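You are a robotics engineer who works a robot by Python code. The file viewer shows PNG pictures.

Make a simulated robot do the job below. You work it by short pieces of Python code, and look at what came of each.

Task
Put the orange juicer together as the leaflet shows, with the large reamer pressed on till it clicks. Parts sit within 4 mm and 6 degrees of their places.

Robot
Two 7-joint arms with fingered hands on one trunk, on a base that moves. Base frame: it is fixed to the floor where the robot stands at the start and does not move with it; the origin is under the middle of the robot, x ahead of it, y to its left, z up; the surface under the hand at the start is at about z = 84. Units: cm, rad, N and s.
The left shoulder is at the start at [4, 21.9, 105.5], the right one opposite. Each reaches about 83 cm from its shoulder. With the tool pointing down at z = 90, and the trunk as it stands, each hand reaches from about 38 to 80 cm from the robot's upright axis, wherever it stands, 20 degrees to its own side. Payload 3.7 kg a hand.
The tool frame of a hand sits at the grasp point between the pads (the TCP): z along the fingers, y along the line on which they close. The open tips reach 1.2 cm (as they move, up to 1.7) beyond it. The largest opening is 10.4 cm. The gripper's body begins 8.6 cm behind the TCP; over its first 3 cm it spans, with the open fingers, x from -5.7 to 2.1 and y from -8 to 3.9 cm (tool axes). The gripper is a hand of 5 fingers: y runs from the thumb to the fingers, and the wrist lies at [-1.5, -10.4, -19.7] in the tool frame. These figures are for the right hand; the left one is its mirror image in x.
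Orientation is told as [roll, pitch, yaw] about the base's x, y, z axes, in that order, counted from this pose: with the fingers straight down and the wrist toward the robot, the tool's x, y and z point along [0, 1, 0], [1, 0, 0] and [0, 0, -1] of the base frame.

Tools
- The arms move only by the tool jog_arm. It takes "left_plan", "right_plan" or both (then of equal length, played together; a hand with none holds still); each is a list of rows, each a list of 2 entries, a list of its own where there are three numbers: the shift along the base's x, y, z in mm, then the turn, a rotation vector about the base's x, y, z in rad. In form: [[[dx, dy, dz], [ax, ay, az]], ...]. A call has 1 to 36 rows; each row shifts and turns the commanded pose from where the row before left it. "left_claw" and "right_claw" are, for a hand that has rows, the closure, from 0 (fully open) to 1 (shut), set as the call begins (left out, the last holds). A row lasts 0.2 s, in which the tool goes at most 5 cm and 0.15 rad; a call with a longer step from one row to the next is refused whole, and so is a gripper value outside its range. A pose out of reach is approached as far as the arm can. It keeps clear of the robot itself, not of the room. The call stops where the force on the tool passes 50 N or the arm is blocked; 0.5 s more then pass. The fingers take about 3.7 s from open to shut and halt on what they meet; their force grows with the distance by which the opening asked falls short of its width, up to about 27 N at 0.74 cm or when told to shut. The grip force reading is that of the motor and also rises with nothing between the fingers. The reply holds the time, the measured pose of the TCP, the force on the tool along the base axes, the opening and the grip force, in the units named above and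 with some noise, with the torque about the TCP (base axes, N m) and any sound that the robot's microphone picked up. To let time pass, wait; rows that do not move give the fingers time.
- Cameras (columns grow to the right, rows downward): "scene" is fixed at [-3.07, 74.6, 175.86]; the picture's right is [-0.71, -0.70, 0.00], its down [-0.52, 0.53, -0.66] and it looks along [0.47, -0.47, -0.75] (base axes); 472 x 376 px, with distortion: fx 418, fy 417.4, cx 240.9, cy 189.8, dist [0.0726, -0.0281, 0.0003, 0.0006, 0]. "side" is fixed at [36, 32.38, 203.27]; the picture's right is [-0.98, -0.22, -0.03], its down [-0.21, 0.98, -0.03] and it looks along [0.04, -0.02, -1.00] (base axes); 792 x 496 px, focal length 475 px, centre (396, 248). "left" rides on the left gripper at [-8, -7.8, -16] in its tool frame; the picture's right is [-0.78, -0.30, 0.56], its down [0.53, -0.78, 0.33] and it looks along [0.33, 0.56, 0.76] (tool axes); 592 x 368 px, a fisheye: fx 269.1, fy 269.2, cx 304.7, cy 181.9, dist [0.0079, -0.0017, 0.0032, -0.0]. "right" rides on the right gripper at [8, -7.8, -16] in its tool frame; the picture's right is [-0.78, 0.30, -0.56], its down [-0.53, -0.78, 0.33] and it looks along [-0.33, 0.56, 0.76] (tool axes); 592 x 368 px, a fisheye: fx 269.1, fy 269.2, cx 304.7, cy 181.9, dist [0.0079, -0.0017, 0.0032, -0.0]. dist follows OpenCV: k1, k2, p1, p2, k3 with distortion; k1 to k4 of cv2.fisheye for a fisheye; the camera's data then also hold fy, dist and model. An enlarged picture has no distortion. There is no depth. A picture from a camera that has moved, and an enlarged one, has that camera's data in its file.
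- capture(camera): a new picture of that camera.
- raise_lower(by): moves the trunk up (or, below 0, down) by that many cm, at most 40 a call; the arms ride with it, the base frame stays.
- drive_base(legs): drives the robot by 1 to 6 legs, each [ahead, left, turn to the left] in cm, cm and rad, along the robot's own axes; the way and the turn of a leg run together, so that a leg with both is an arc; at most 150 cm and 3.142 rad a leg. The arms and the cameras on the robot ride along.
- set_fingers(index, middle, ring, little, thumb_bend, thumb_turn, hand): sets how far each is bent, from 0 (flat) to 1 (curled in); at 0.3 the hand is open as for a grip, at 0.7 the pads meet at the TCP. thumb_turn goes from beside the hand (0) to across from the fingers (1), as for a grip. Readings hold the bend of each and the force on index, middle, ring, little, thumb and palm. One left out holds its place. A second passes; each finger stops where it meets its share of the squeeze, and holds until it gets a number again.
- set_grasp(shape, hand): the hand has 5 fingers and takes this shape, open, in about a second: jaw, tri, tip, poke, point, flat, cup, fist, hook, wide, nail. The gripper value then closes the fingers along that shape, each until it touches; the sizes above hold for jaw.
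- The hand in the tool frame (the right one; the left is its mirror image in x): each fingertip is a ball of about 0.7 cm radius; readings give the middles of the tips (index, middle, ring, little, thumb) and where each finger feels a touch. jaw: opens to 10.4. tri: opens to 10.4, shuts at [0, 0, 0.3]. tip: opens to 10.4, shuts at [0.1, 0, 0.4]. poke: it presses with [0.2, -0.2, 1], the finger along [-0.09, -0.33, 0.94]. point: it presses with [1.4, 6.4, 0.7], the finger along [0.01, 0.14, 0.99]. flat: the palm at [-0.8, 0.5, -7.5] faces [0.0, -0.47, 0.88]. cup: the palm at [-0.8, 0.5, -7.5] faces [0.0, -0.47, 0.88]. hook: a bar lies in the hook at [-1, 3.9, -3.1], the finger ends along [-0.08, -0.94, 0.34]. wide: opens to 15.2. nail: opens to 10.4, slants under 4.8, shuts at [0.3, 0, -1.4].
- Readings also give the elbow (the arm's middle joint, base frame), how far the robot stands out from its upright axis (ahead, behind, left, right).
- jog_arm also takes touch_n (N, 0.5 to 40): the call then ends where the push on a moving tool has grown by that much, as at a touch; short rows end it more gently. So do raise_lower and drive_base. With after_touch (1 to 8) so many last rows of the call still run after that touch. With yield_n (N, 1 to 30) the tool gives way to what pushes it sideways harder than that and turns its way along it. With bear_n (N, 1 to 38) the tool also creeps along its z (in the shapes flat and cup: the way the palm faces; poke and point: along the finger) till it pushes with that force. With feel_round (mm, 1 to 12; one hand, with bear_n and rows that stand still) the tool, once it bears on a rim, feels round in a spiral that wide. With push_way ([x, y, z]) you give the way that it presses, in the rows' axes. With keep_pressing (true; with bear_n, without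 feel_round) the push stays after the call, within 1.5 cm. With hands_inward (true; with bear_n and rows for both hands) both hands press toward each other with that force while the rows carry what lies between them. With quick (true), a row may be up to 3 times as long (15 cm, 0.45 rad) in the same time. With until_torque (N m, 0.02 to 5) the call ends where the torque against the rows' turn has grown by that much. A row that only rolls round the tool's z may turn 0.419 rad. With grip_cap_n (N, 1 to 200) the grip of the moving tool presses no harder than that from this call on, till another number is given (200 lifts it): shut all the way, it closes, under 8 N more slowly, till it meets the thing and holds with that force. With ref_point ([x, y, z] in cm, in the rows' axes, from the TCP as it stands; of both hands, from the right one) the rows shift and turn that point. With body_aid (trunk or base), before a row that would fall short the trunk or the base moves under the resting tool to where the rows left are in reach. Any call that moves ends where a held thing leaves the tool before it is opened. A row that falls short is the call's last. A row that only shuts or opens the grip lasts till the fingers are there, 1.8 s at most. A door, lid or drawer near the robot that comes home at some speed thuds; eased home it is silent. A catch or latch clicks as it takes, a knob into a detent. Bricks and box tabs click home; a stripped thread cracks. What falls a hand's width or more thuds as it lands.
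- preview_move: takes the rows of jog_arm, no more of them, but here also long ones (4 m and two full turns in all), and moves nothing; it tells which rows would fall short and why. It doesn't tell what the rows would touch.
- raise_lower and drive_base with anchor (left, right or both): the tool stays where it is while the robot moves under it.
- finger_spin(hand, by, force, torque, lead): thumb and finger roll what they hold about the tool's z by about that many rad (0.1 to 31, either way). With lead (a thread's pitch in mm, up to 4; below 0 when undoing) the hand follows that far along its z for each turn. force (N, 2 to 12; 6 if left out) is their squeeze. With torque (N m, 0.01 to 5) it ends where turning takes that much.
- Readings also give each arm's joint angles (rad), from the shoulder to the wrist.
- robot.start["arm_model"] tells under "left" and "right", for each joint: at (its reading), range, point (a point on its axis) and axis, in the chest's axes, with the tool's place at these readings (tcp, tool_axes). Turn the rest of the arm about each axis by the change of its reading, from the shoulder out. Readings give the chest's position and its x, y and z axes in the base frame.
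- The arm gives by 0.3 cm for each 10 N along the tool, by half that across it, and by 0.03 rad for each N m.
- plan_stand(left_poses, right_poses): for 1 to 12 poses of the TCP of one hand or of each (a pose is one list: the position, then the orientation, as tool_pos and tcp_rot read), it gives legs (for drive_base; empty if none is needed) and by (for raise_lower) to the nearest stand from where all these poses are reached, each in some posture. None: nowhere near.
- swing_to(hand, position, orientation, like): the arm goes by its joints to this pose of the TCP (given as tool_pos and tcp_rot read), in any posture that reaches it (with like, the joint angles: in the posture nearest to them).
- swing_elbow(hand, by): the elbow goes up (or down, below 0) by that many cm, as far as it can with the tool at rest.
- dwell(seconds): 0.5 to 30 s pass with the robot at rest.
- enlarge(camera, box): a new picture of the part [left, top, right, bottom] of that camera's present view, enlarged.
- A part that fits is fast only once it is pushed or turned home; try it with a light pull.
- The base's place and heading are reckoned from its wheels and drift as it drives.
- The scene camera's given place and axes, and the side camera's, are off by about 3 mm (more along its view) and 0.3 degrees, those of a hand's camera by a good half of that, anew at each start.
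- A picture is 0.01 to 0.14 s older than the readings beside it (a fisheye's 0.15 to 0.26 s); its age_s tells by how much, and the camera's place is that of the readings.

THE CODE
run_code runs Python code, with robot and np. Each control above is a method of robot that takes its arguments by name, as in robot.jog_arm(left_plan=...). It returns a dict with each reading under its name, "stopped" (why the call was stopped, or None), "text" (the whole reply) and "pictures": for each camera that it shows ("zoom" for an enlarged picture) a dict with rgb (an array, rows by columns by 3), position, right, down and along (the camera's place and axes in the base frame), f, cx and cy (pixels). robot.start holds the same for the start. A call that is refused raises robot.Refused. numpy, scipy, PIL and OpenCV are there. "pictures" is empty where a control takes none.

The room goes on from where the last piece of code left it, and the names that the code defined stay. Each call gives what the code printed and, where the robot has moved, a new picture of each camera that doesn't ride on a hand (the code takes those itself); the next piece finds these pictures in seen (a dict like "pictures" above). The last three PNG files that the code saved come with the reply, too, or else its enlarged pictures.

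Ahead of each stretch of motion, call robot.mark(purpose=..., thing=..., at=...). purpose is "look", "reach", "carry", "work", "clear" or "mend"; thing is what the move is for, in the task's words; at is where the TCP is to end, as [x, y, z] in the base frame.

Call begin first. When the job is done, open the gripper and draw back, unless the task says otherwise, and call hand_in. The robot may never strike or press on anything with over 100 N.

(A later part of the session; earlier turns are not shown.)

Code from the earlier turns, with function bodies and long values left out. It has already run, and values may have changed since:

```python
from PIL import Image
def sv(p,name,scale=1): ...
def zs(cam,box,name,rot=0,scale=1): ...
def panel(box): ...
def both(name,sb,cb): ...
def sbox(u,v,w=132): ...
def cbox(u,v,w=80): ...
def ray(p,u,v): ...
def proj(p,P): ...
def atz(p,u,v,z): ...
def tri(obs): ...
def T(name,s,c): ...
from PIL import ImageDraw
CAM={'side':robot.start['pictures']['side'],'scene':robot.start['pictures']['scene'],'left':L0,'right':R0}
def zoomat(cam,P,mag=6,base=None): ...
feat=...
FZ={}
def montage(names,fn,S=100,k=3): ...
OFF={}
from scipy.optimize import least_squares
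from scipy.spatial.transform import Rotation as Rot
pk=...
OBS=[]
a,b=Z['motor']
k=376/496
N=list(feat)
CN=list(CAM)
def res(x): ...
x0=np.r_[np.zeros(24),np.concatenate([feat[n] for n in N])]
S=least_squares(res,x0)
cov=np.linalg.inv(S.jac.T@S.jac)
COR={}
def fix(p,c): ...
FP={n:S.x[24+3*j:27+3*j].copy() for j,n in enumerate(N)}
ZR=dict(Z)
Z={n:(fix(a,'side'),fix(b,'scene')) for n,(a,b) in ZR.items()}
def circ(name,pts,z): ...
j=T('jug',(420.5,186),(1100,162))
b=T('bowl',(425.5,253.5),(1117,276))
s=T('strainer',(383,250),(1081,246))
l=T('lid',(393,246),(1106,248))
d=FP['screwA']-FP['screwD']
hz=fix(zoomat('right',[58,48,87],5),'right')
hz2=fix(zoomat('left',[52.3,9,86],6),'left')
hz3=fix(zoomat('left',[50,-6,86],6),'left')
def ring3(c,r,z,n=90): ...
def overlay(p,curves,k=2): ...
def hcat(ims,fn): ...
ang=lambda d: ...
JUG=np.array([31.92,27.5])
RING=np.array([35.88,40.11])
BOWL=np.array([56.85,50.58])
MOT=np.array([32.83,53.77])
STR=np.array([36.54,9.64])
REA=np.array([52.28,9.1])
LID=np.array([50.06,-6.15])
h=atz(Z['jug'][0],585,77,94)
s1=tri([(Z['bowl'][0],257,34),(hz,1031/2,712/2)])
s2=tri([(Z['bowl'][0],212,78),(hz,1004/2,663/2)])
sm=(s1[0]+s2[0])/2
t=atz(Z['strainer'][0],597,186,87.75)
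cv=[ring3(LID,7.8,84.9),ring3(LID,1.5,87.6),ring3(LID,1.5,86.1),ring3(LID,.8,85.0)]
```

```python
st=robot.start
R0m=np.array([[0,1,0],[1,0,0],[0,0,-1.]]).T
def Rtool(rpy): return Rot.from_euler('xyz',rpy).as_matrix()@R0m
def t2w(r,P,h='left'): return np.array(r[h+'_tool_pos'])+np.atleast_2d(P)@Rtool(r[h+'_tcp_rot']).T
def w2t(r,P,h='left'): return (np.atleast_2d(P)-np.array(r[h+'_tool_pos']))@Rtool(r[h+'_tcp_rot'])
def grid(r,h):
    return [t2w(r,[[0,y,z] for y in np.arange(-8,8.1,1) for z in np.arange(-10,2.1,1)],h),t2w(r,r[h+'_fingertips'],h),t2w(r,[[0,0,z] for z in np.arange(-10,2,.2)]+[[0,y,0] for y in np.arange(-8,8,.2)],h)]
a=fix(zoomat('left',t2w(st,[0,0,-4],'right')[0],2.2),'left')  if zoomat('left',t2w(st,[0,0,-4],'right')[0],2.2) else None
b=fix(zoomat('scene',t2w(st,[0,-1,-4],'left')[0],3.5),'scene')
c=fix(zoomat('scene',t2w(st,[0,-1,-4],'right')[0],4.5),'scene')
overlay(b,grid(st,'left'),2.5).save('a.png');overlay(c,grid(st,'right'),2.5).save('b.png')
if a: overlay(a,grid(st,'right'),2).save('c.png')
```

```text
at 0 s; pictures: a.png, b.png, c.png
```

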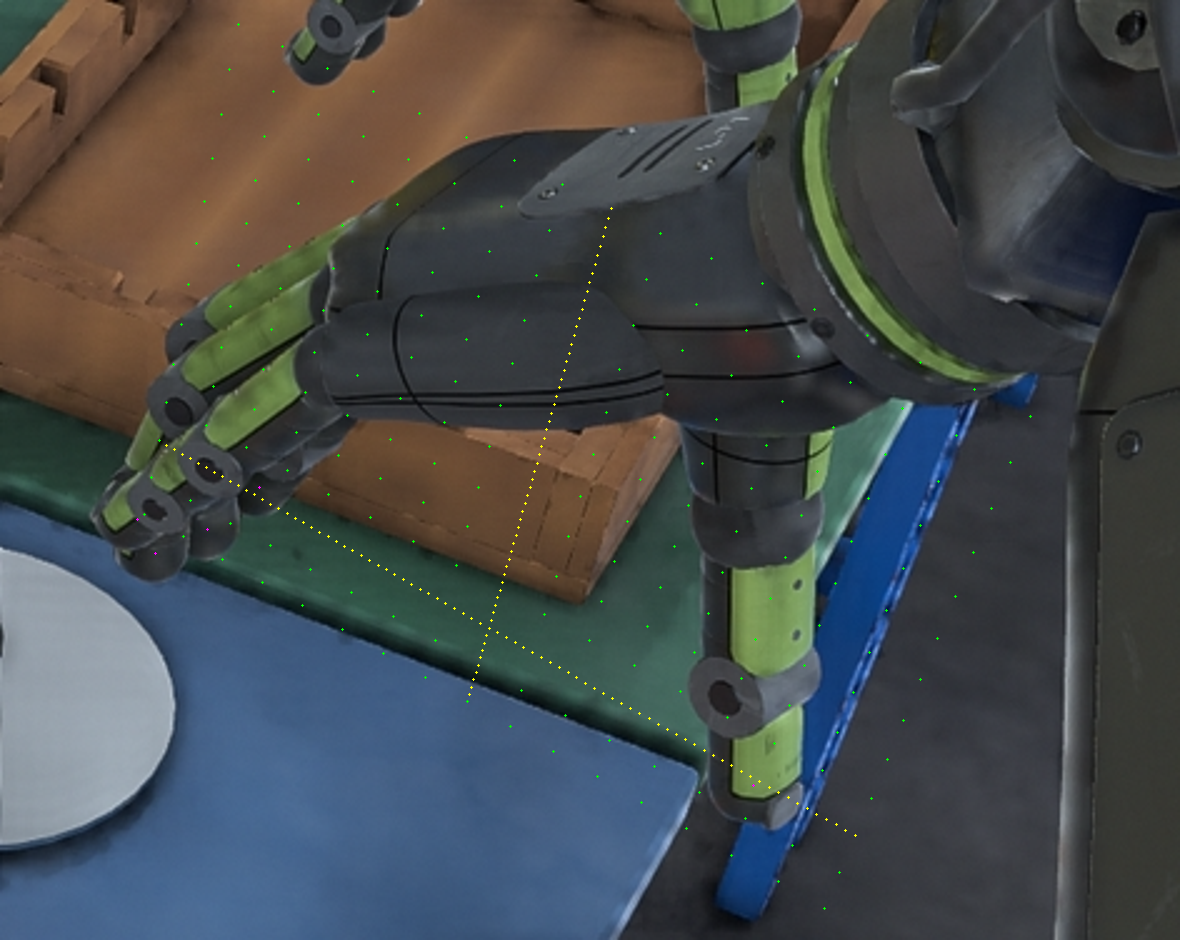

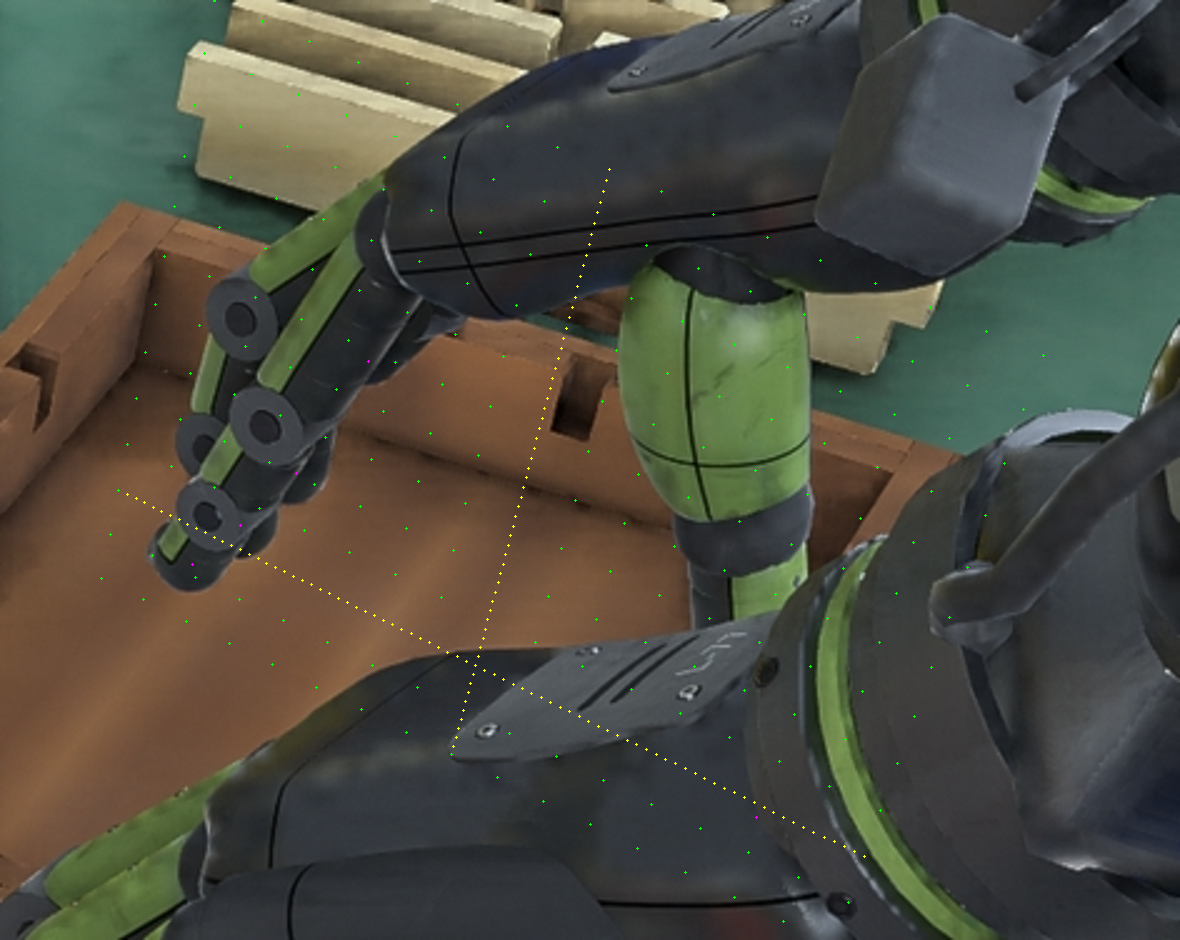

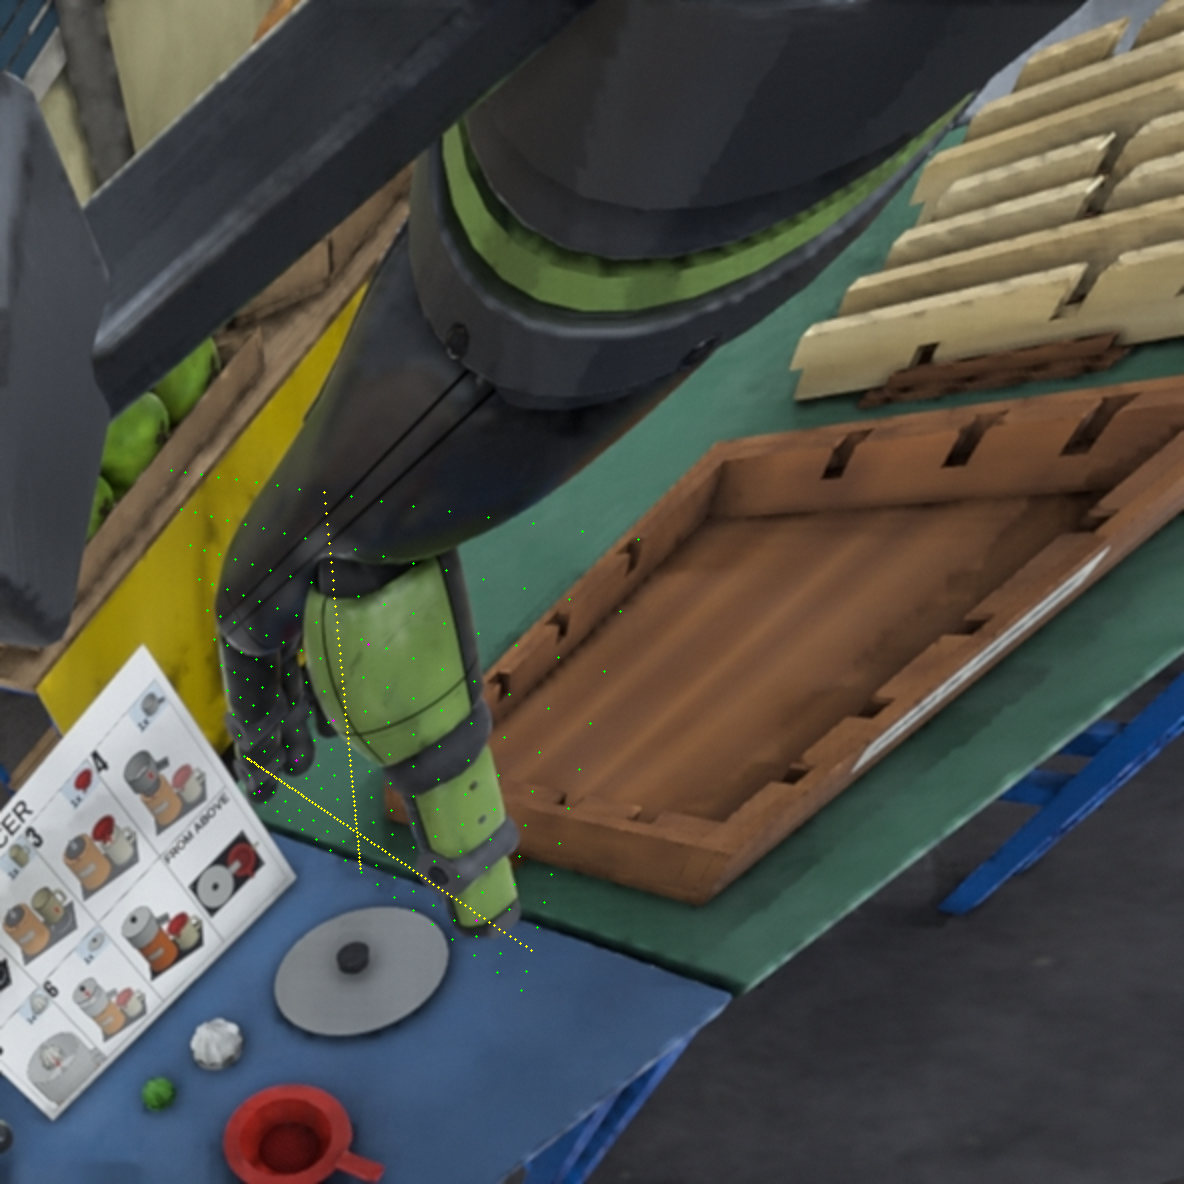

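```python
def onplane(p,u,v,r,h,x,k=2.5):
    o,d=ray(p,u/k,v/k); ot=w2t(r,o,h)[0]; dt=d@Rtool(r[h+'_tcp_rot']); return ot+dt*(x-ot[0])/dt[0]
for uv,x in [((192,564),.65),((208,515),1.4),((265,425),1.4),((385,235),1.2),((240,318),-.4),((203,447),-.4)]: print('R',onplane(c,*uv,st,'right',x))
for uv,x in [((757,790),0),((723,698),.8),((757,535),0),((700,700),0),((712,790),0)]: print('Lthumb',onplane(b,*uv,st,'left',x))
AM=st['arm_model']
def fk(q,h='left',chest=None):
    m=AM[h]; R=np.eye(3); t=np.zeros(3); pts=[]
    for i in range(7):
        p=np.array(m['point'][i]); a=np.array(m['axis'][i]); pts.append(R@p+t)
        Ri=Rot.from_rotvec(a/np.linalg.norm(a)*(q[i]-m['at'][i])).as_matrix()
        t=R@(p-Ri@p)+t; R=R@Ri
    ch=np.array(st['chest position']) if chest is None else np.array(chest)
    return R@np.array(m['tcp'])+t+ch, R@np.array(m['tool_axes']).T, np.array(pts)+ch
def ik(P,Rm,q0,h='left',chest=None,w=0.02):
    lo,hi=np.array(AM[h]['range']).T
    def f(q):
        p,R,_=fk(q,h,chest); return np.r_[p-P,30*Rot.from_matrix(R@Rm.T).as_rotvec(),w*(q-q0)]
    s=least_squares(f,np.clip(q0,lo+.011,hi-.011),bounds=(lo+.01,hi-.01)); return s.x,np.linalg.norm(s.fun[:6])
D=np.radians
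def pv(seq,h='left',r=None):
    r=r or last
    p=np.array(r[h+'_tool_pos']); R=Rot.from_euler('xyz',r[h+'_tcp_rot']); rows=[]
    for P,e in seq:
        R2=Rot.from_euler('xyz',D(e)) if np.ndim(e) else Rot.from_euler('z',D(e))
        rows.append([list((np.array(P)-p)*10),list((R2*R.inv()).as_rotvec())]); p=np.array(P,float); R=R2
    return robot.preview_move(**{h+'_plan':rows})
last=st
for y0 in(-44,-20,0):
    o=pv([([31.9,27.5,103],y0),([31.9,27.5,94],y0),([31.9,27.5,97],y0),([35.9,40.1,97],y0+56.5),([35.9,40.1,94.6],y0+56.5),([35.9,40.1,104],y0+56.5)]); print(y0,o['text'])
print(o)
```

```text
R [0.65 5.76 0.29]
R [ 1.4   5.24 -1.4 ]
R [ 1.4   4.49 -3.66]
R [ 1.2   3.12 -7.97]
R [-0.4   6.42 -4.21]
R [-0.4   6.62 -1.38]
Lthumb [ 0.   -6.03  0.23]
Lthumb [ 0.8  -5.09 -2.1 ]
Lthumb [ 0.   -4.39 -5.13]
Lthumb [-0.   -4.43 -1.04]
Lthumb [-0.   -5.23  0.8 ]
-44 every row is in reach
left fingertips at the last pose, as now bent (base frame): [[41.8, 40.7, 103.7], [41.6, 42.4, 103.6], [41.3, 44.1, 104.0], [40.7, 45.5, 105.9], [30.3, 38.8, 103.8]]
-20 every row is in reach
left fingertips at the last pose, as now bent (base frame): [[41.1, 43.0, 103.7], [40.1, 44.5, 103.6], [39.2, 45.9, 104.0], [38.1, 46.9, 105.9], [31.3, 36.6, 103.8]]
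0 left hand would fall short: row 2, 3 (row 2: joint 4 at its end (1 is at the shoulder); short by 4.3 cm and 0.0 rad; another posture of the arm reaches the last pose; with body_aid the robot looks for a place from which the rows are in reach)
left fingertips at the last pose, as now bent (base frame): [[39.7, 44.6, 103.7], [38.4, 45.6, 103.6], [37.0, 46.6, 104.0], [35.6, 47.2, 105.9], [32.8, 35.1, 103.8]]
{'stopped': None, 'text': 'left hand would fall short: row 2, 3 (row 2: joint 4 at its end (1 is at the shoulder); short by 4.3 cm and 0.0 rad; another posture of the arm reaches the last pose; with body_aid the robot looks for a place from which the rows are in reach)\nleft fingertips at the last pose, as now bent (base frame): [[39.7, 44.6, 103.7], [38.4, 45.6, 103.6], [37.0, 46.6, 104.0], [35.6, 47.2, 105.9], [32.8, 35.1, 103.8]]', 'left hand would fall short': 'row 2, 3 (row 2: joint 4 at its end (1 is at the shoulder); short by 4.3 cm and 0.0 rad; another posture of the arm reaches the last pose; with body_aid the robot looks for a place from which the rows are in reach)', 'left fingertips at the last pose, as now bent (base frame)': [[39.7, 44.6, 103.7], [38.4, 45.6, 103.6], [37.0, 46.6, 104.0], [35.6, 47.2, 105.9], [32.8, 35.1, 103.8]], 'pictures': {}}
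at 0 s; pictures: scene, side
```

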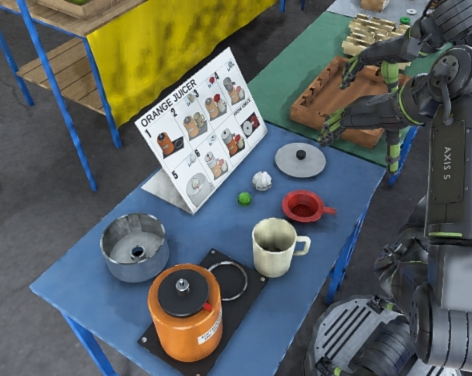

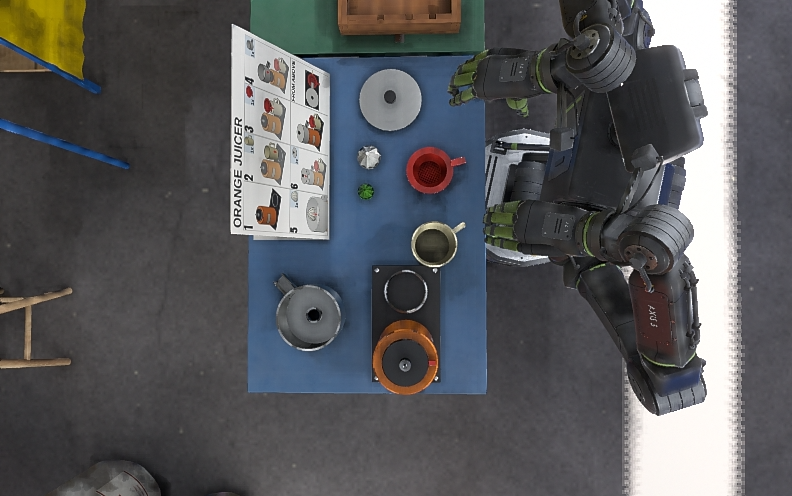

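```python
def sim(seq,h='left',r=None,chest=None,verbose=True):
    r=r or last
    q=np.array(r[h+'_joint angles']); p=np.array(r[h+'_tool_pos']); R=Rot.from_euler('xyz',r[h+'_tcp_rot'])
    chest=r['chest position'] if chest is None else chest
    for P,e in seq:
        R2=Rot.from_euler('xyz',D(e)) if np.ndim(e) else Rot.from_euler('z',D(e)); P=np.array(P,float); rv=(R2*R.inv()).as_rotvec()
        n=int(max(np.linalg.norm(P-p)/3,np.linalg.norm(rv)/.1))+1
        for i in range(1,n+1):
            q,err=ik(p+(P-p)*i/n,(Rot.from_rotvec(rv*i/n)*R).as_matrix()@R0m,q,h,chest)
        pts=fk(q,h,chest)[2]; print(P,e,'q',q,'elbow',pts[3].round(0),'wrist',pts[5].round(0),round(err,2)); p=P;R=R2
seq=[([31.9,27.5,103],-44),([31.9,27.5,94],-44),([35.9,40.1,94.6],12.5),([35.9,40.1,102],12.5),([36.5,9.6,100],-30),([36.5,9.6,87],-30),([36.5,9.6,102],-30),([35.9,40.1,102],-45),([35.9,40.1,96],-45),([35.9,40.1,108],-30),([56.8,50.6,104],45),([56.8,50.6,86],45),([56.8,50.6,110],45),([32.8,53.8,110],0),([32.8,53.8,104],0),([32.8,53.8,116],0),([52.3,9.1,100],-30),([52.3,9.1,85],-30),([50,-6,87],-40)]
sim(seq); print(); sim(seq,chest=[0,0,118])
print(pv(seq)['text'])
```

```text
[ 31.9  27.5 103. ] -44 q [ 0.15  1.69  0.47  2.22  2.07 -1.32  0.01] elbow [  5.  53. 111.] wrist [ 25.  36. 123.] 0.0
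[31.9 27.5 94. ] -44 q [ 0.02  1.37  0.44  2.37  1.75 -1.4   0.03] elbow [  6.  53. 100.] wrist [ 25.  36. 114.] 0.0
[35.9 40.1 94.6] 12.5 q [-0.09  1.29  0.63  2.29  1.23 -1.69  0.71] elbow [ 5. 53. 98.] wrist [ 25.  39. 114.] 0.0
[ 35.9  40.1 102. ] 12.5 q [-0.    1.52  0.67  2.18  1.45 -1.69  0.74] elbow [  6.  54. 105.] wrist [ 25.  39. 122.] 0.0
[ 36.5   9.6 100. ] -30 q [-0.49  2.4   0.94  2.3   1.74 -0.83  0.95] elbow [ 17.  42. 127.] wrist [ 28.  16. 120.] 0.0
[36.5  9.6 87. ] -30 q [-0.85  2.44  0.83  2.44  1.02 -0.79  1.44] elbow [ 24.  41. 121.] wrist [ 28.  16. 107.] 0.0
[ 36.5   9.6 102. ] -30 q [-0.52  2.36  1.04  2.27  1.79 -0.92  0.91] elbow [ 17.  43. 126.] wrist [ 28.  16. 122.] 0.0
[ 35.9  40.1 102. ] -45 q [-0.43  1.54  1.    1.84  2.   -1.55 -0.42] elbow [  5.  54. 106.] wrist [ 30.  49. 122.] 0.0
[35.9 40.1 96. ] -45 q [-0.49  1.43  0.94  1.92  1.91 -1.46 -0.46] elbow [  4.  54. 103.] wrist [ 30.  49. 116.] 0.0
[ 35.9  40.1 108. ] -30 q [-0.35  1.63  1.09  1.82  1.94 -1.61 -0.1 ] elbow [  6.  53. 109.] wrist [ 28.  47. 128.] 0.0
[ 56.8  50.6 104. ] 45 q [-0.79  2.22  0.87  1.19  1.48 -1.31  0.95] elbow [ 19.  46. 119.] wrist [ 48.  44. 124.] 0.0
[56.8 50.6 86. ] 45 q [-1.05  2.12  0.77  1.38  1.27 -1.    1.26] elbow [ 20.  48. 113.] wrist [ 48.  44. 106.] 0.0
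[ 56.8  50.6 110. ] 45 q [-0.75  2.3   0.91  1.02  1.53 -1.4   0.83] elbow [ 20.  44. 121.] wrist [ 48.  44. 130.] 0.0
[ 32.8  53.8 110. ] 0 q [-0.2   1.53  1.13  1.62  1.56 -1.86  0.01] elbow [  5.  54. 106.] wrist [ 22.  55. 130.] 0.0
[ 32.8  53.8 104. ] 0 q [-0.23  1.37  1.11  1.75  1.48 -1.82 -0.  ] elbow [  4.  53. 101.] wrist [ 22.  55. 124.] 0.0
[ 32.8  53.8 116. ] 0 q [-0.19  1.71  1.15  1.44  1.62 -1.9  -0.01] elbow [  6.  53. 111.] wrist [ 22.  55. 136.] 0.0
[ 52.3   9.1 100. ] -30 q [-0.89  2.54  1.1   1.72  1.77 -0.89  0.56] elbow [ 26.  38. 122.] wrist [ 44.  16. 120.] 0.0
[52.3  9.1 85. ] -30 q [-1.12  2.55  0.94  1.83  1.32 -0.64  0.89] elbow [ 29.  38. 116.] wrist [ 44.  16. 105.] 0.0
[50. -6. 87.] -40 q [-1.14  2.56  1.12  1.97  1.28 -0.63  0.91] elbow [ 29.  38. 116.] wrist [ 40.  12. 108.] 9.14

[ 31.9  27.5 103. ] -44 q [-1.14  1.46  1.37  2.4   1.73 -1.11 -0.04] elbow [  3.  54. 117.] wrist [ 25.  36. 123.] 0.0
[31.9 27.5 94. ] -44 q [-1.14  1.43  0.99  2.4   1.46 -0.86 -0.07] elbow [  2.  53. 116.] wrist [ 25.  36. 114.] 0.0
[35.9 40.1 94.6] 12.5 q [-1.08  1.33  1.    2.33  0.94 -1.13  0.88] elbow [ -1.  53. 114.] wrist [ 25.  39. 114.] 0.0
[ 35.9  40.1 102. ] 12.5 q [-0.97  1.36  1.19  2.33  1.17 -1.35  0.79] elbow [  0.  53. 115.] wrist [ 25.  39. 122.] 0.0
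[ 36.5   9.6 100. ] -30 q [-1.14  2.29  1.18  2.44  1.08 -1.03  1.24] elbow [ 25.  44. 127.] wrist [ 28.  16. 120.] 0.0
[36.5  9.6 87. ] -30 q [-1.14  2.56  0.6   2.36  0.38 -0.76  1.85] elbow [ 29.  38. 128.] wrist [ 28.  17. 107.] 1.23
[ 36.5   9.6 102. ] -30 q [-0.6   2.56  0.67  2.43  1.12 -0.6   1.48] elbow [ 21.  38. 140.] wrist [ 28.  16. 122.] 0.0
[ 35.9  40.1 102. ] -45 q [ 0.5   1.91 -0.62  1.97  2.27 -0.86 -0.81] elbow [  1.  52. 127.] wrist [ 30.  49. 122.] 0.0
[35.9 40.1 96. ] -45 q [ 0.45  1.85 -0.74  1.97  2.21 -0.72 -0.87] elbow [  2.  53. 125.] wrist [ 30.  49. 116.] 0.0
[ 35.9  40.1 108. ] -30 q [ 0.47  2.1  -0.51  2.03  2.3  -0.79 -0.51] elbow [ -1.  50. 132.] wrist [ 28.  47. 128.] 0.0
[ 56.8  50.6 104. ] 45 q [-0.7   2.56 -0.02  1.36  1.97 -0.61  1.11] elbow [ 23.  39. 137.] wrist [ 48.  44. 124.] 0.0
[56.8 50.6 86. ] 45 q [-1.14  2.56  0.02  1.29  1.5  -0.35  1.69] elbow [ 29.  39. 127.] wrist [ 48.  44. 106.] 0.07
[ 56.8  50.6 110. ] 45 q [-0.62  2.46  0.16  1.3   1.89 -0.84  1.03] elbow [ 20.  41. 137.] wrist [ 48.  44. 130.] 0.0
[ 32.8  53.8 110. ] 0 q [ 0.77  2.16 -0.81  1.85  2.1  -0.87 -0.2 ] elbow [ -6.  49. 131.] wrist [ 22.  55. 130.] 0.0
[ 32.8  53.8 104. ] 0 q [ 0.76  2.13 -0.97  1.91  2.04 -0.7  -0.21] elbow [ -6.  50. 130.] wrist [ 22.  55. 124.] 0.0
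[ 32.8  53.8 116. ] 0 q [ 0.72  2.18 -0.62  1.76  2.17 -1.03 -0.2 ] elbow [ -6.  48. 132.] wrist [ 22.  55. 136.] 0.0
[ 52.3   9.1 100. ] -30 q [-1.05  2.56  0.93  1.83  1.43 -0.65  0.83] elbow [ 28.  38. 131.] wrist [ 44.  16. 120.] 0.0
[52.3  9.1 85. ] -30 q [-1.14  2.56  0.63  1.9   0.75 -0.36  1.42] elbow [ 29.  38. 128.] wrist [ 41.  20. 108.] 6.0
[50. -6. 87.] -40 q [-1.14  2.56  0.84  2.03  0.88 -0.42  1.24] elbow [ 29.  38. 128.] wrist [ 39.  15. 112.] 13.96
left hand would fall short: row 19 (row 19: joint 1, 2 at its end (1 is at the shoulder); short by 14.4 cm and 0.175 rad; another posture of the arm reaches the last pose; with body_aid the robot looks for a place from which the rows are in reach)
left fingertips at the last pose, as now bent (base frame): [[54.2, -10.2, 86.7], [55.4, -9.0, 86.6], [56.5, -7.7, 87.0], [57.3, -6.4, 88.9], [45.6, -2.2, 86.8]]
at 0 s; pictures: scene, side
```

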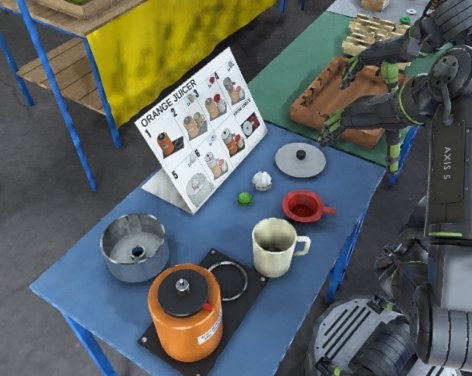

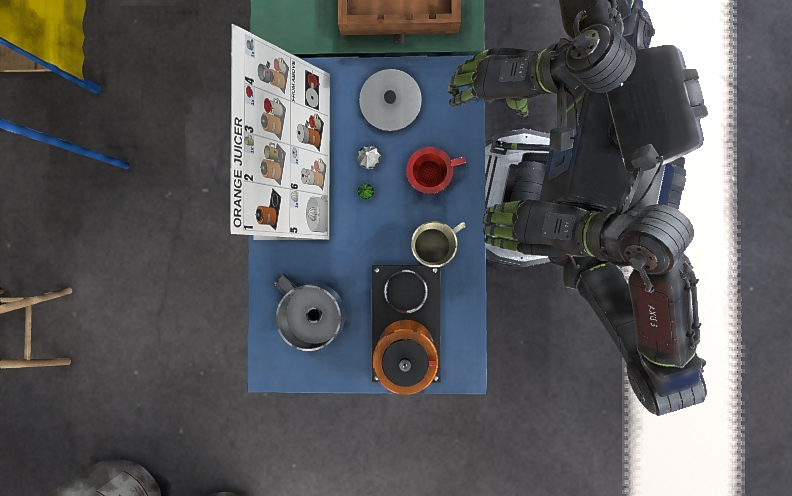

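```python
def allsol(P,yaw,h='left',n=60,chest=None):
    lo,hi=np.array(AM[h]['range']).T; rng=np.random.default_rng(0); out=[]
    Rm=(Rot.from_euler('xyz',D(yaw)) if np.ndim(yaw) else Rot.from_euler('z',D(yaw))).as_matrix()@R0m
    for i in range(n):
        q,e=ik(np.array(P,float),Rm,rng.uniform(lo,hi),h,chest,w=.001)
        if e<.05 and q[5]<0: out.append((q,fk(q,h,chest)[2][3]))
    out.sort(key=lambda a:a[1][2]); return out
for y in(-60,-85):
    print(y)
    for q,e in allsol([50,-6.1,87],y)[::2]: print(q,e.round(0))
print(robot.plan_stand(left_poses=[[50,-6.1,87,0,0,D(-85)],[32.8,53.8,113,0,0,D(0)]])['text'])
print(pv(seq[:-3]+[([50,-6,100],-85),([50,-6,87],-85)])['text'])
```

```text
-60
[ 0.78 -0.37 -0.21  1.58  0.29 -1.88 -0.5 ] [26. 10. 86.]
[ 1.04  0.11 -0.78  1.58  0.92 -1.54 -0.01] [32. 24. 91.]
[ 1.09  0.15 -0.85  1.58  0.98 -1.49  0.03] [33. 25. 92.]
[ 1.31  0.29 -1.17  1.58  1.21 -1.24  0.15] [34. 29. 98.]
[ 1.67  0.34 -1.67  1.58  1.52 -0.87  0.24] [ 34.  31. 109.]
-85
[ 0.89 -0.34 -0.15  1.38  0.53 -1.96 -0.84] [29. 11. 89.]
[ 1.02 -0.01 -0.59  1.38  1.04 -1.69 -0.57] [32. 20. 91.]
[ 1.08  0.06 -0.72  1.38  1.16 -1.6  -0.52] [33. 23. 92.]
[ 1.12  0.1  -0.79  1.38  1.23 -1.54 -0.5 ] [33. 24. 93.]
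[ 1.42  0.28 -1.3   1.38  1.65 -1.17 -0.45] [ 35.  29. 102.]
[ 1.82  0.26 -1.92  1.38  2.24 -0.79 -0.63] [ 34.  28. 113.]
legs: []
by: 0.0
left hand would fall short: row 17, 18 (row 17: joint 1, 2 at its end (1 is at the shoulder); short by 10.2 cm and 0.227 rad; another posture of the arm reaches the last pose; with body_aid the robot looks for a place from which the rows are in reach)
left fingertips at the last pose, as now bent (base frame): [[50.1, -11.9, 86.7], [51.8, -11.8, 86.6], [53.5, -11.8, 87.0], [54.9, -11.3, 88.9], [49.6, -0.2, 86.8]]
at 0 s; pictures: scene, side
```

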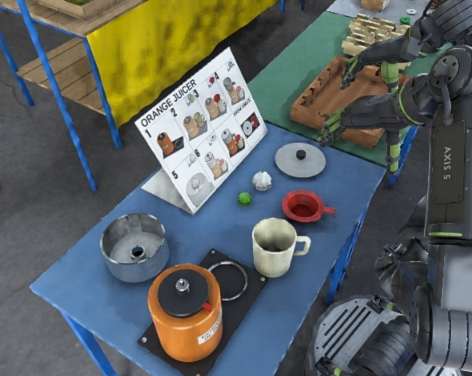

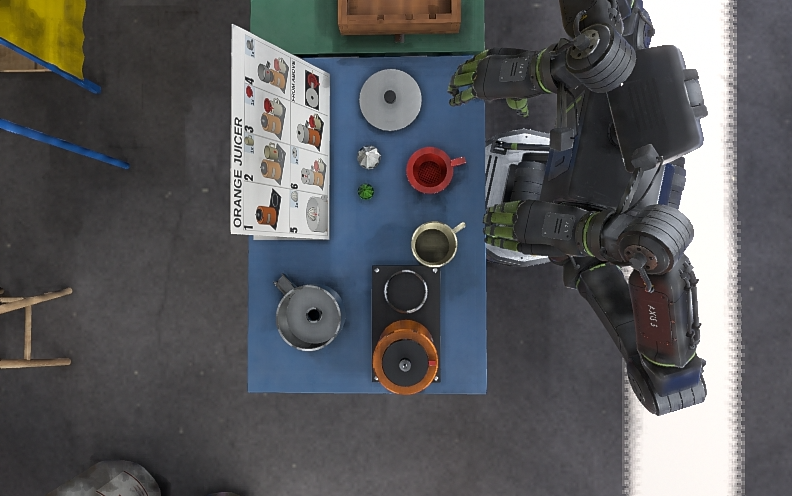

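```python
for ch in (105.5,117):
    print('chest',ch)
    sols=allsol([31.9,27.5,104],-44,chest=[0,0,ch])
    for q,e in sols[::2]: print(q,e.round(0))
    q,_=ik(np.array([31.9,27.5,104]),Rtool([0,0,D(-44)]),np.array([1.2,1.1,-.8,2.2,2,-1.2,0]),chest=[0,0,ch])
    fake={'left_joint angles':q,'left_tool_pos':[31.9,27.5,104],'left_tcp_rot':[0,0,D(-44)],'chest position':[0,0,ch]}
    sim(seq,r=fake)
```

```text
chest 105.5
[ 0.99  1.01  0.03  2.2   1.8  -2.    0.26] [19. 49. 98.]
[ 1.    1.2  -0.09  2.2   1.87 -1.8   0.2 ] [ 15.  51. 101.]
[-0.81  1.65  1.51  2.2   2.03 -1.44  0.06] [  7.  53. 109.]
[-0.16  1.67  0.83  2.2   2.07 -1.38  0.03] [  6.  53. 110.]
[ 0.4   1.93  0.1   2.2   2.25 -1.13 -0.15] [  1.  51. 117.]
[ 2.86 -0.39  2.19  2.2  -2.04 -1.43 -2.09] [ 13.  11. 134.]
[ 2.96 -0.32  2.29  2.2  -2.1  -1.33 -2.04] [ 11.  13. 135.]
[ 31.9  27.5 103. ] -44 q [ 1.37  1.48 -0.66  2.22  1.98 -1.49  0.09] elbow [  8.  53. 106.] wrist [ 25.  36. 123.] 0.0
[31.9 27.5 94. ] -44 q [ 1.19  1.68 -0.87  2.37  1.86 -1.12 -0.04] elbow [  3.  53. 108.] wrist [ 25.  36. 114.] 0.0
[35.9 40.1 94.6] 12.5 q [ 1.13  1.78 -0.84  2.29  1.38 -1.28  0.82] elbow [  0.  53. 109.] wrist [ 25.  39. 114.] 0.0
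[ 35.9  40.1 102. ] 12.5 q [ 1.24  1.62 -0.62  2.18  1.49 -1.61  0.75] elbow [  4.  54. 107.] wrist [ 25.  39. 122.] 0.0
[ 36.5   9.6 100. ] -30 q [ 1.47  0.7  -0.85  2.3   1.39 -1.77  0.94] elbow [ 29.  41. 104.] wrist [ 28.  16. 120.] 0.0
[36.5  9.6 87. ] -30 q [ 1.13  0.81 -1.04  2.44  0.99 -1.55  0.93] elbow [25. 44. 97.] wrist [ 28.  16. 107.] 0.0
[ 36.5   9.6 102. ] -30 q [ 1.52  0.68 -0.83  2.27  1.43 -1.79  0.94] elbow [ 30.  41. 106.] wrist [ 28.  16. 122.] 0.0
[ 35.9  40.1 102. ] -45 q [ 1.07  1.62 -0.54  1.83  2.05 -1.49 -0.45] elbow [  4.  54. 107.] wrist [ 30.  49. 122.] 0.0
[35.9 40.1 96. ] -45 q [ 1.    1.74 -0.74  1.92  2.09 -1.23 -0.57] elbow [  1.  53. 109.] wrist [ 30.  49. 116.] 0.0
[ 35.9  40.1 108. ] -30 q [ 1.27  1.45 -0.44  1.82  1.84 -1.75 -0.06] elbow [  9.  53. 106.] wrist [ 28.  47. 128.] 0.0
[ 56.8  50.6 104. ] 45 q [ 1.54  0.91 -0.81  1.18  0.71 -1.78  0.71] elbow [ 25.  46. 106.] wrist [ 48.  44. 124.] 0.0
[56.8 50.6 86. ] 45 q [ 1.09  1.04 -0.82  1.38  0.73 -1.46  0.95] elbow [20. 48. 99.] wrist [ 48.  44. 106.] 0.0
[ 56.8  50.6 110. ] 45 q [ 1.72  0.82 -0.84  1.02  0.66 -1.83  0.61] elbow [ 26.  44. 110.] wrist [ 48.  44. 130.] 0.0
[ 32.8  53.8 110. ] 0 q [ 1.47  1.63 -0.61  1.61  1.62 -1.79  0.01] elbow [  3.  54. 107.] wrist [ 22.  55. 130.] 0.0
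[ 32.8  53.8 104. ] 0 q [ 1.44  1.82 -0.86  1.75  1.74 -1.49 -0.02] elbow [ -2.  53. 108.] wrist [ 22.  55. 124.] 0.0
[ 32.8  53.8 116. ] 0 q [ 2.26  1.44 -1.18  1.43  1.52 -2.   -0.01] elbow [  8.  53. 110.] wrist [ 22.  55. 136.] 0.0
[ 52.3   9.1 100. ] -30 q [ 1.82  0.67 -1.44  1.72  1.46 -1.27  0.58] elbow [ 29.  40. 112.] wrist [ 44.  16. 120.] 0.0
[52.3  9.1 85. ] -30 q [ 1.56  0.71 -1.58  1.83  1.16 -1.03  0.71] elbow [ 29.  41. 105.] wrist [ 44.  16. 105.] 0.0
[50. -6. 87.] -40 q [ 1.6   0.33 -1.57  1.68  1.17 -1.08  0.76] elbow [ 35.  30. 106.] wrist [ 43.   2. 107.] 0.0
chest 117
[ 0.42  0.8   0.35  2.38  1.52 -2.    0.04] [15. 45. 98.]
[ 0.13  1.21  0.37  2.38  1.66 -1.53  0.03] [  7.  52. 107.]
[ 2.42  1.68 -2.09  2.38  1.77 -1.21 -0.02] [  4.  53. 115.]
[ 1.73  1.67 -1.43  2.38  1.8  -1.13 -0.04] [  3.  54. 117.]
[ 0.61  1.83 -0.44  2.38  1.92 -0.89 -0.12] [  1.  53. 124.]
[ 2.64 -0.27  2.29  2.38 -1.76 -1.24 -2.48] [ 20.  15. 144.]
[ 31.9  27.5 103. ] -44 q [ 1.15  1.7  -0.94  2.39  1.8  -1.03 -0.06] elbow [  2.  53. 119.] wrist [ 25.  36. 123.] 0.0
[31.9 27.5 94. ] -44 q [ 0.98  1.7  -1.16  2.41  1.52 -0.75 -0.06] elbow [  3.  53. 119.] wrist [ 25.  36. 114.] 0.0
[35.9 40.1 94.6] 12.5 q [ 1.03  1.79 -1.21  2.33  0.98 -0.96  1.02] elbow [  0.  53. 120.] wrist [ 25.  39. 114.] 0.0
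[ 35.9  40.1 102. ] 12.5 q [ 1.14  1.8  -1.01  2.33  1.26 -1.16  0.87] elbow [ -1.  53. 120.] wrist [ 25.  39. 122.] 0.0
[ 36.5   9.6 100. ] -30 q [ 1.18  0.8  -1.02  2.44  1.04 -1.57  0.93] elbow [ 26.  43. 109.] wrist [ 28.  16. 120.] 0.0
[36.5  9.6 87. ] -30 q [ 0.86  0.85 -1.24  2.37  0.6  -1.31  0.9 ] elbow [ 21.  44. 103.] wrist [ 28.  16. 107.] 0.0
[ 36.5   9.6 102. ] -30 q [ 1.23  0.79 -0.99  2.43  1.11 -1.61  0.94] elbow [ 27.  43. 110.] wrist [ 28.  16. 122.] 0.0
[ 35.9  40.1 102. ] -45 q [ 1.04  1.77 -0.97  1.96  2.07 -1.07 -0.65] elbow [  1.  53. 120.] wrist [ 30.  49. 122.] 0.0
[35.9 40.1 96. ] -45 q [ 0.97  1.77 -1.11  1.97  2.04 -0.88 -0.74] elbow [  1.  53. 120.] wrist [ 30.  49. 116.] 0.0
[ 35.9  40.1 108. ] -30 q [ 1.06  1.8  -0.78  2.02  1.96 -1.15 -0.25] elbow [ -0.  53. 121.] wrist [ 28.  47. 128.] 0.0
[ 56.8  50.6 104. ] 45 q [ 1.25  1.02 -0.84  1.35  0.76 -1.58  0.88] elbow [ 21.  48. 113.] wrist [ 48.  44. 124.] 0.0
[56.8 50.6 86. ] 45 q [ 0.91  1.01 -0.91  1.3   0.67 -1.21  1.08] elbow [ 19.  48. 107.] wrist [ 48.  44. 106.] 0.0
[ 56.8  50.6 110. ] 45 q [ 1.4   0.98 -0.83  1.29  0.75 -1.69  0.8 ] elbow [ 23.  47. 115.] wrist [ 48.  44. 130.] 0.0
[ 32.8  53.8 110. ] 0 q [ 1.29  1.95 -0.98  1.84  1.8  -1.21 -0.06] elbow [ -5.  52. 121.] wrist [ 22.  55. 130.] 0.0
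[ 32.8  53.8 104. ] 0 q [ 1.28  2.   -1.18  1.9   1.77 -1.   -0.08] elbow [ -7.  51. 121.] wrist [ 22.  55. 124.] 0.0
[ 32.8  53.8 116. ] 0 q [ 1.28  1.85 -0.74  1.74  1.78 -1.45 -0.03] elbow [ -3.  53. 121.] wrist [ 22.  55. 136.] 0.0
[ 52.3   9.1 100. ] -30 q [ 1.26  0.64 -1.07  1.83  1.06 -1.37  0.54] elbow [ 30.  39. 110.] wrist [ 44.  16. 120.] 0.0
[52.3  9.1 85. ] -30 q [ 0.99  0.64 -1.19  1.75  0.81 -1.08  0.54] elbow [ 27.  39. 103.] wrist [ 44.  16. 105.] 0.0
[50. -6. 87.] -40 q [ 1.08  0.28 -1.27  1.62  0.76 -1.18  0.57] elbow [ 32.  29. 103.] wrist [ 43.   2. 107.] 0.0
at 0 s; pictures: none, as the robot has not moved
```

```python
def RE(e): return Rot.from_euler('xyz',D(e)) if np.ndim(e) else Rot.from_euler('z',D(e))
def mkrows(seq,h='left',r=None,v=3.6,w=0.12,n=None,rad=3.0):
    """smooth rows through waypoints; corners rounded by about rad cm, eased start and stop"""
    r=r or last
    Ps=[np.array(r[h+'_tool_pos'],float)]+[np.array(p,float) for p,_ in seq]
    R_0=Rot.from_euler('xyz',r[h+'_tcp_rot'])
    Vs=[np.zeros(3)]+[((e if isinstance(e,Rot) else RE(e))*R_0.inv()).as_rotvec() for _,e in seq]
    X=np.c_[Ps,Vs]
    L=np.r_[0,np.cumsum([max(np.linalg.norm(d[:3]),np.linalg.norm(d[3:])*v/w,1e-3) for d in np.diff(X,axis=0)])]
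    s=np.linspace(0,L[-1],600); Y=np.stack([np.interp(s,L,X[:,k]) for k in range(6)],1)
    m=min(int(rad/(s[1]-s[0])),250)
    if m>0 and len(seq)>1:
        Yp=np.r_[2*Y[0]-Y[m:0:-1],Y,2*Y[-1]-Y[-2:-m-2:-1]]
        Y=np.stack([np.convolve(Yp[:,k],np.ones(2*m+1)/(2*m+1),'valid') for k in range(6)],1)
    n=n or int(np.ceil(L[-1]/v))+2
    sp=np.minimum(1,np.minimum(np.arange(1,n+1),np.arange(n,0,-1))/3.); u=np.r_[0,np.cumsum(sp)]/sp.sum()*L[-1]
    Q=np.stack([np.interp(u,s,Y[:,k]) for k in range(6)],1)
    return [[[float(a) for a in (Q[i+1,:3]-Q[i,:3])*10],[float(a) for a in (Rot.from_rotvec(Q[i+1,3:])*Rot.from_rotvec(Q[i,3:]).inv()).as_rotvec()]] for i in range(n)]
def show(r,h='left'):
    print('stopped:',r['stopped'],'t',r.get('time_s'))
    for k in('tool_pos','tcp_rot','contact_force','torque','grip_width','finger_force','finger forces','fingertips','joint angles','elbow'):
        print(' ',k,np.degrees(r[h+'_'+k]).round(1) if k=='tcp_rot' else r[h+'_'+k])
    for k in r:
        if k not in st: print(' ',k,r[k])
def jog(rows,**kw):
    global last
    last=robot.jog_arm(left_plan=rows,**kw); show(last); return last
def tcp_for(c,yaw,off,z):
    o=Rtool([0,0,D(yaw)])@np.array([off[0],off[1],0]); return np.array([c[0]-o[0],c[1]-o[1],z])
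Z0=[[0,0,0],[0,0,0]]
pj=tcp_for(JUG,-44,(.55,0),97.5)
rl=mkrows([(pj+[0,0,8],-44),(pj,-44)],n=14)
rr=mkrows([([32,-26,122],70)],h='right',n=14)
o=robot.preview_move(left_plan=rl,right_plan=rr); print(o['text'])
if 'every row' in o['text']:
    robot.mark(purpose='reach',thing='jug',at=[float(pj[0]),float(pj[1]),94.7])
    last=robot.set_grasp(shape='wide',hand='left'); show(last)
    jog(rl,right_plan=rr,left_claw=0.15); show(last,'right'); print(pj,last['chest position'])
    Lc=fix(robot.capture(camera='left')['pictures']['left'],'left')
    zl=fix(zoomat('left',[*JUG,93],2,Lc),'left')
    overlay(zl,[ring3(JUG,5.22,95.4),ring3(JUG,4.6,84),ring3(RING,5.35,85.2),t2w(last,last['left_fingertips'])],2).save('a.png')
```

```text
every row is in reach
left fingertips at the last pose, as now bent (base frame): [[35.4, 22.6, 97.2], [36.7, 23.7, 97.1], [38.0, 24.9, 97.5], [38.8, 26.2, 99.4], [27.4, 31.2, 97.3]]
right fingertips at the last pose, as now bent (base frame): [[33.5, -20.5, 121.7], [35.2, -21.0, 121.6], [36.8, -21.6, 122.0], [38.1, -22.3, 123.9], [30.1, -31.8, 121.8]]
stopped: None t 0.9
  tool_pos [19.24, 22.24, 126.81]
  tcp_rot [-0.1 -0.1  0. ]
  contact_force [-0.8, -0.8, 0.7]
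  torque [0.0, 0.01, -0.05]
  grip_width 14.95
  finger_force 0.1
  finger forces [0.0, 0.1, 0.1, 0.0, 0.0, 0.0]
  fingertips [[-0.58, 8.17, -1.38], [1.11, 8.21, -1.14], [2.8, 7.91, -1.31], [4.47, 7.46, -3.37], [-0.01, -8.35, -1.41]]
  joint angles [0.457, 2.428, 0.759, 1.791, 2.496, -1.709, 0.717]
  elbow [-5.93, 41.55, 128.24]
stopped: None t 4.7
  tool_pos [31.72, 27.02, 97.28]
  tcp_rot [  0.    0.2 -43.7]
  contact_force [-1.3, -0.3, -0.8]
  torque [0.01, 0.01, 0.01]
  grip_width 12.91
  finger_force 0.1
  finger forces [0.1, 0.0, 0.0, 0.0, 0.0, 0.0]
  fingertips [[-0.59, 7.12, -0.55], [1.15, 7.17, -0.31], [2.81, 7.16, -0.86], [4.32, 6.96, -2.85], [0.0, -7.2, -0.62]]
  joint angles [0.106, 1.522, 0.419, 2.337, 1.876, -1.339, 0.063]
  elbow [6.0, 53.46, 104.94]
  left joints allow a turn about the tool's z of [3.316, -0.524]
  right joints allow a turn about the tool's z of [1.92, -0.698]
stopped: None t 4.7
  tool_pos [32.15, -26.02, 122.1]
  tcp_rot [ 0.2  0.  70.1]
  contact_force [0.3, 0.6, 0.2]
  torque [0.0, -0.01, -0.04]
  grip_width 10.38
  finger_force 0.1
  finger forces [0.0, 0.0, 0.0, 0.1, 0.0, 0.0]
  fingertips [[0.65, 5.78, 0.28], [-1.17, 5.94, 0.38], [-2.86, 5.92, 0.0], [-4.27, 5.69, -1.9], [0.03, -5.94, 0.23]]
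  joint angles [2.133, 0.983, -1.004, 1.525, 2.267, -1.943, -0.173]
  elbow [19.59, -47.44, 116.59]
  left joints allow a turn about the tool's z of [3.316, -0.524]
  right joints allow a turn about the tool's z of [1.92, -0.698]
[31.54 27.1  97.5 ] [0.16, 0.03, 105.45]
at 5 s; pictures: scene, side, a.png
```

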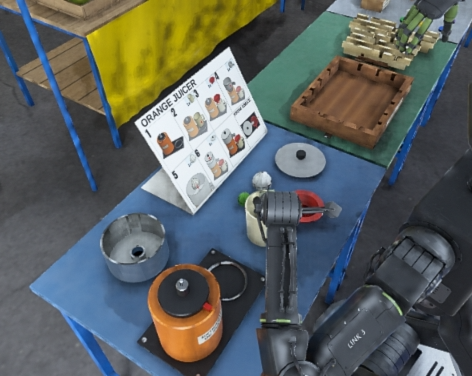

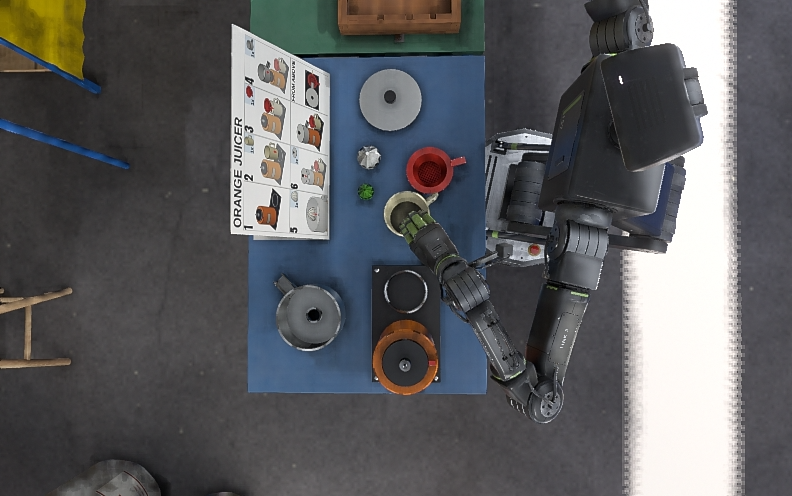

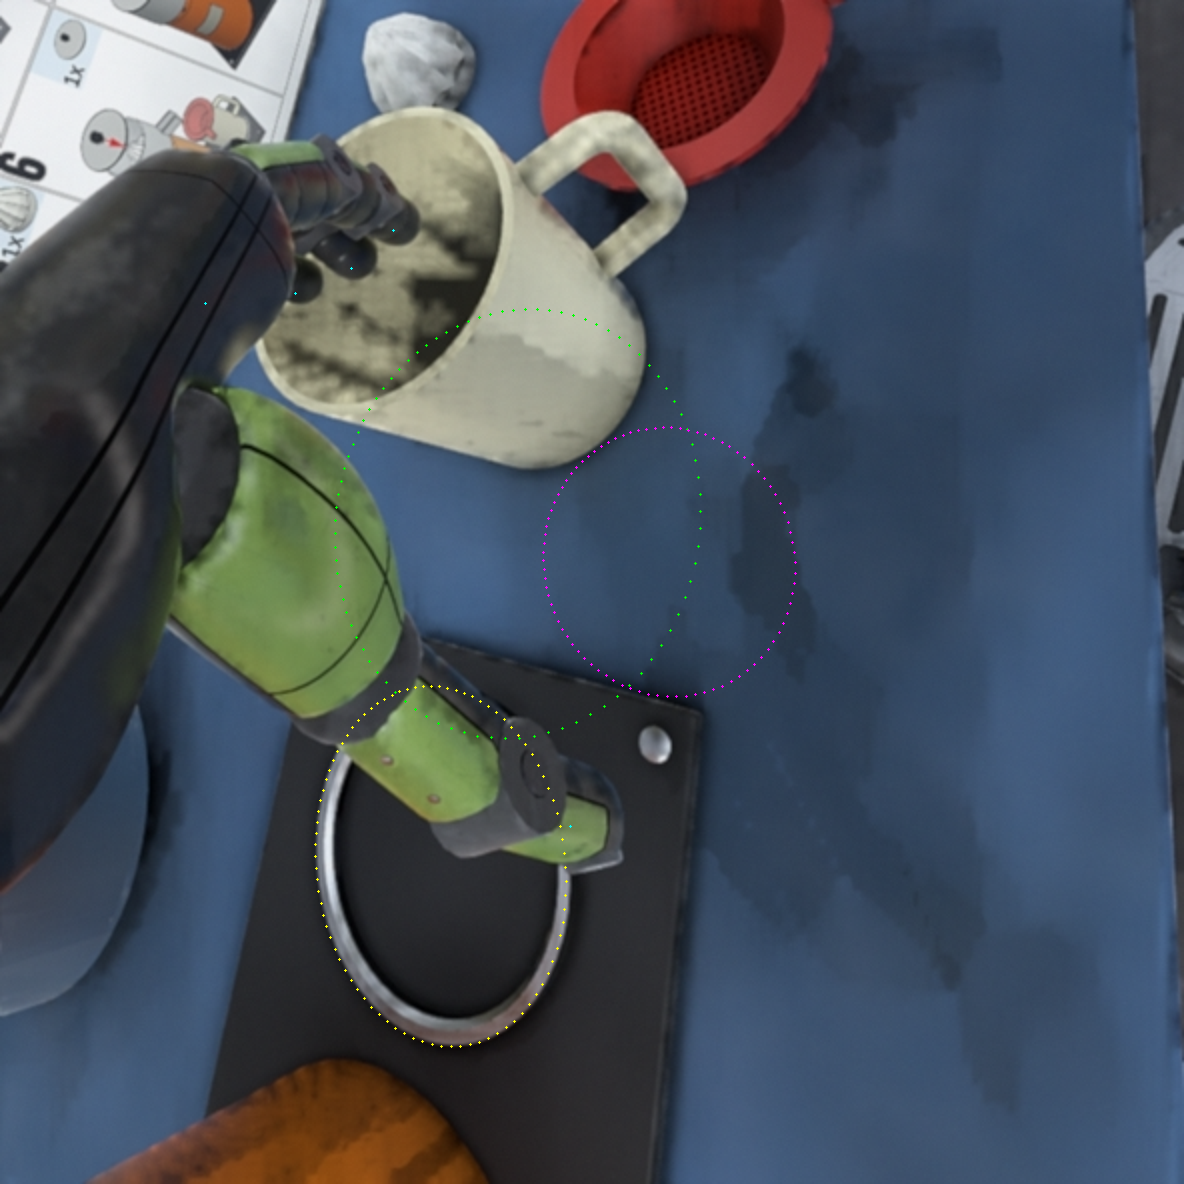

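```python
print(last['text'])
def view(cam,P,mag):
    base=robot.capture(camera=cam)['pictures'][cam] if cam in('left','right') else None
    z=zoomat(cam,P,mag,base)
    return fix(z,cam) if z is not None else None
va=view('side',[40,22,92],6); vb=view('scene',[40,22,92],5); vc=view('right',[40,22,92],5)
allc=[ring3(STR,5.7,87.3),ring3(REA,2.94,84.9),ring3(LID,7.8,84.9),ring3(BOWL,7.64,92.7),ring3(FP['green'],2.0,84.8),ring3(MOT,5.02,101.9),ring3(RING,5.35,85.2)]
hcat([overlay(va,allc,1),overlay(vb,allc,1.3),overlay(vc,allc,1)],'a.png')
overlay(view('side',[43,25,88],1.4),allc,2).save('b.png')
```

```text
time_s: 4.7
left_tool_pos: [31.72, 27.02, 97.28]
left_tcp_rot: [0.0, 0.004, -0.763]
left_contact_force: [-1.3, -0.3, -0.8]
left_torque: [0.01, 0.01, 0.01]
left_grip_width: 12.91
left_finger_force: 0.1
left_shape: wide
left_bend: [0.23, 0.23, 0.21, 0.13, 0.0, 1.0]
left_finger forces: [0.1, 0.0, 0.0, 0.0, 0.0, 0.0]
left_fingertips: [[-0.59, 7.12, -0.55], [1.15, 7.17, -0.31], [2.81, 7.16, -0.86], [4.32, 6.96, -2.85], [0.0, -7.2, -0.62]]
left_joint angles: [0.106, 1.522, 0.419, 2.337, 1.876, -1.339, 0.063]
left_elbow: [6.0, 53.46, 104.94]
right_tool_pos: [32.15, -26.02, 122.1]
right_tcp_rot: [0.004, 0.0, 1.223]
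right_contact_force: [0.3, 0.6, 0.2]
right_torque: [0.0, -0.01, -0.04]
right_grip_width: 10.38
right_finger_force: 0.1
right_shape: jaw
right_bend: [0.3, 0.3, 0.3, 0.3, 0.3, 0.97]
right_finger forces: [0.0, 0.0, 0.0, 0.1, 0.0, 0.0]
right_fingertips: [[0.65, 5.78, 0.28], [-1.17, 5.94, 0.38], [-2.86, 5.92, 0.0], [-4.27, 5.69, -1.9], [0.03, -5.94, 0.23]]
right_joint angles: [2.133, 0.983, -1.004, 1.525, 2.267, -1.943, -0.173]
right_elbow: [19.59, -47.44, 116.59]
left joints allow a turn about the tool's z of: [3.316, -0.524]
right joints allow a turn about the tool's z of: [1.92, -0.698]
trunk travel left (down, up): [-29.2, 17.9]
robot x, y, heading: [0.04, -0.04, -0.003]
stands out: [40.7, 40.2, 60.5, 54.7]
chest position: [0.16, 0.03, 105.45]
chest axes: [[1.0, 0.0, -0.0002], [0.0, 1.0, -0.0002], [0.0002, 0.0002, 1.0]]
at 5 s; pictures: a.png, b.png
```

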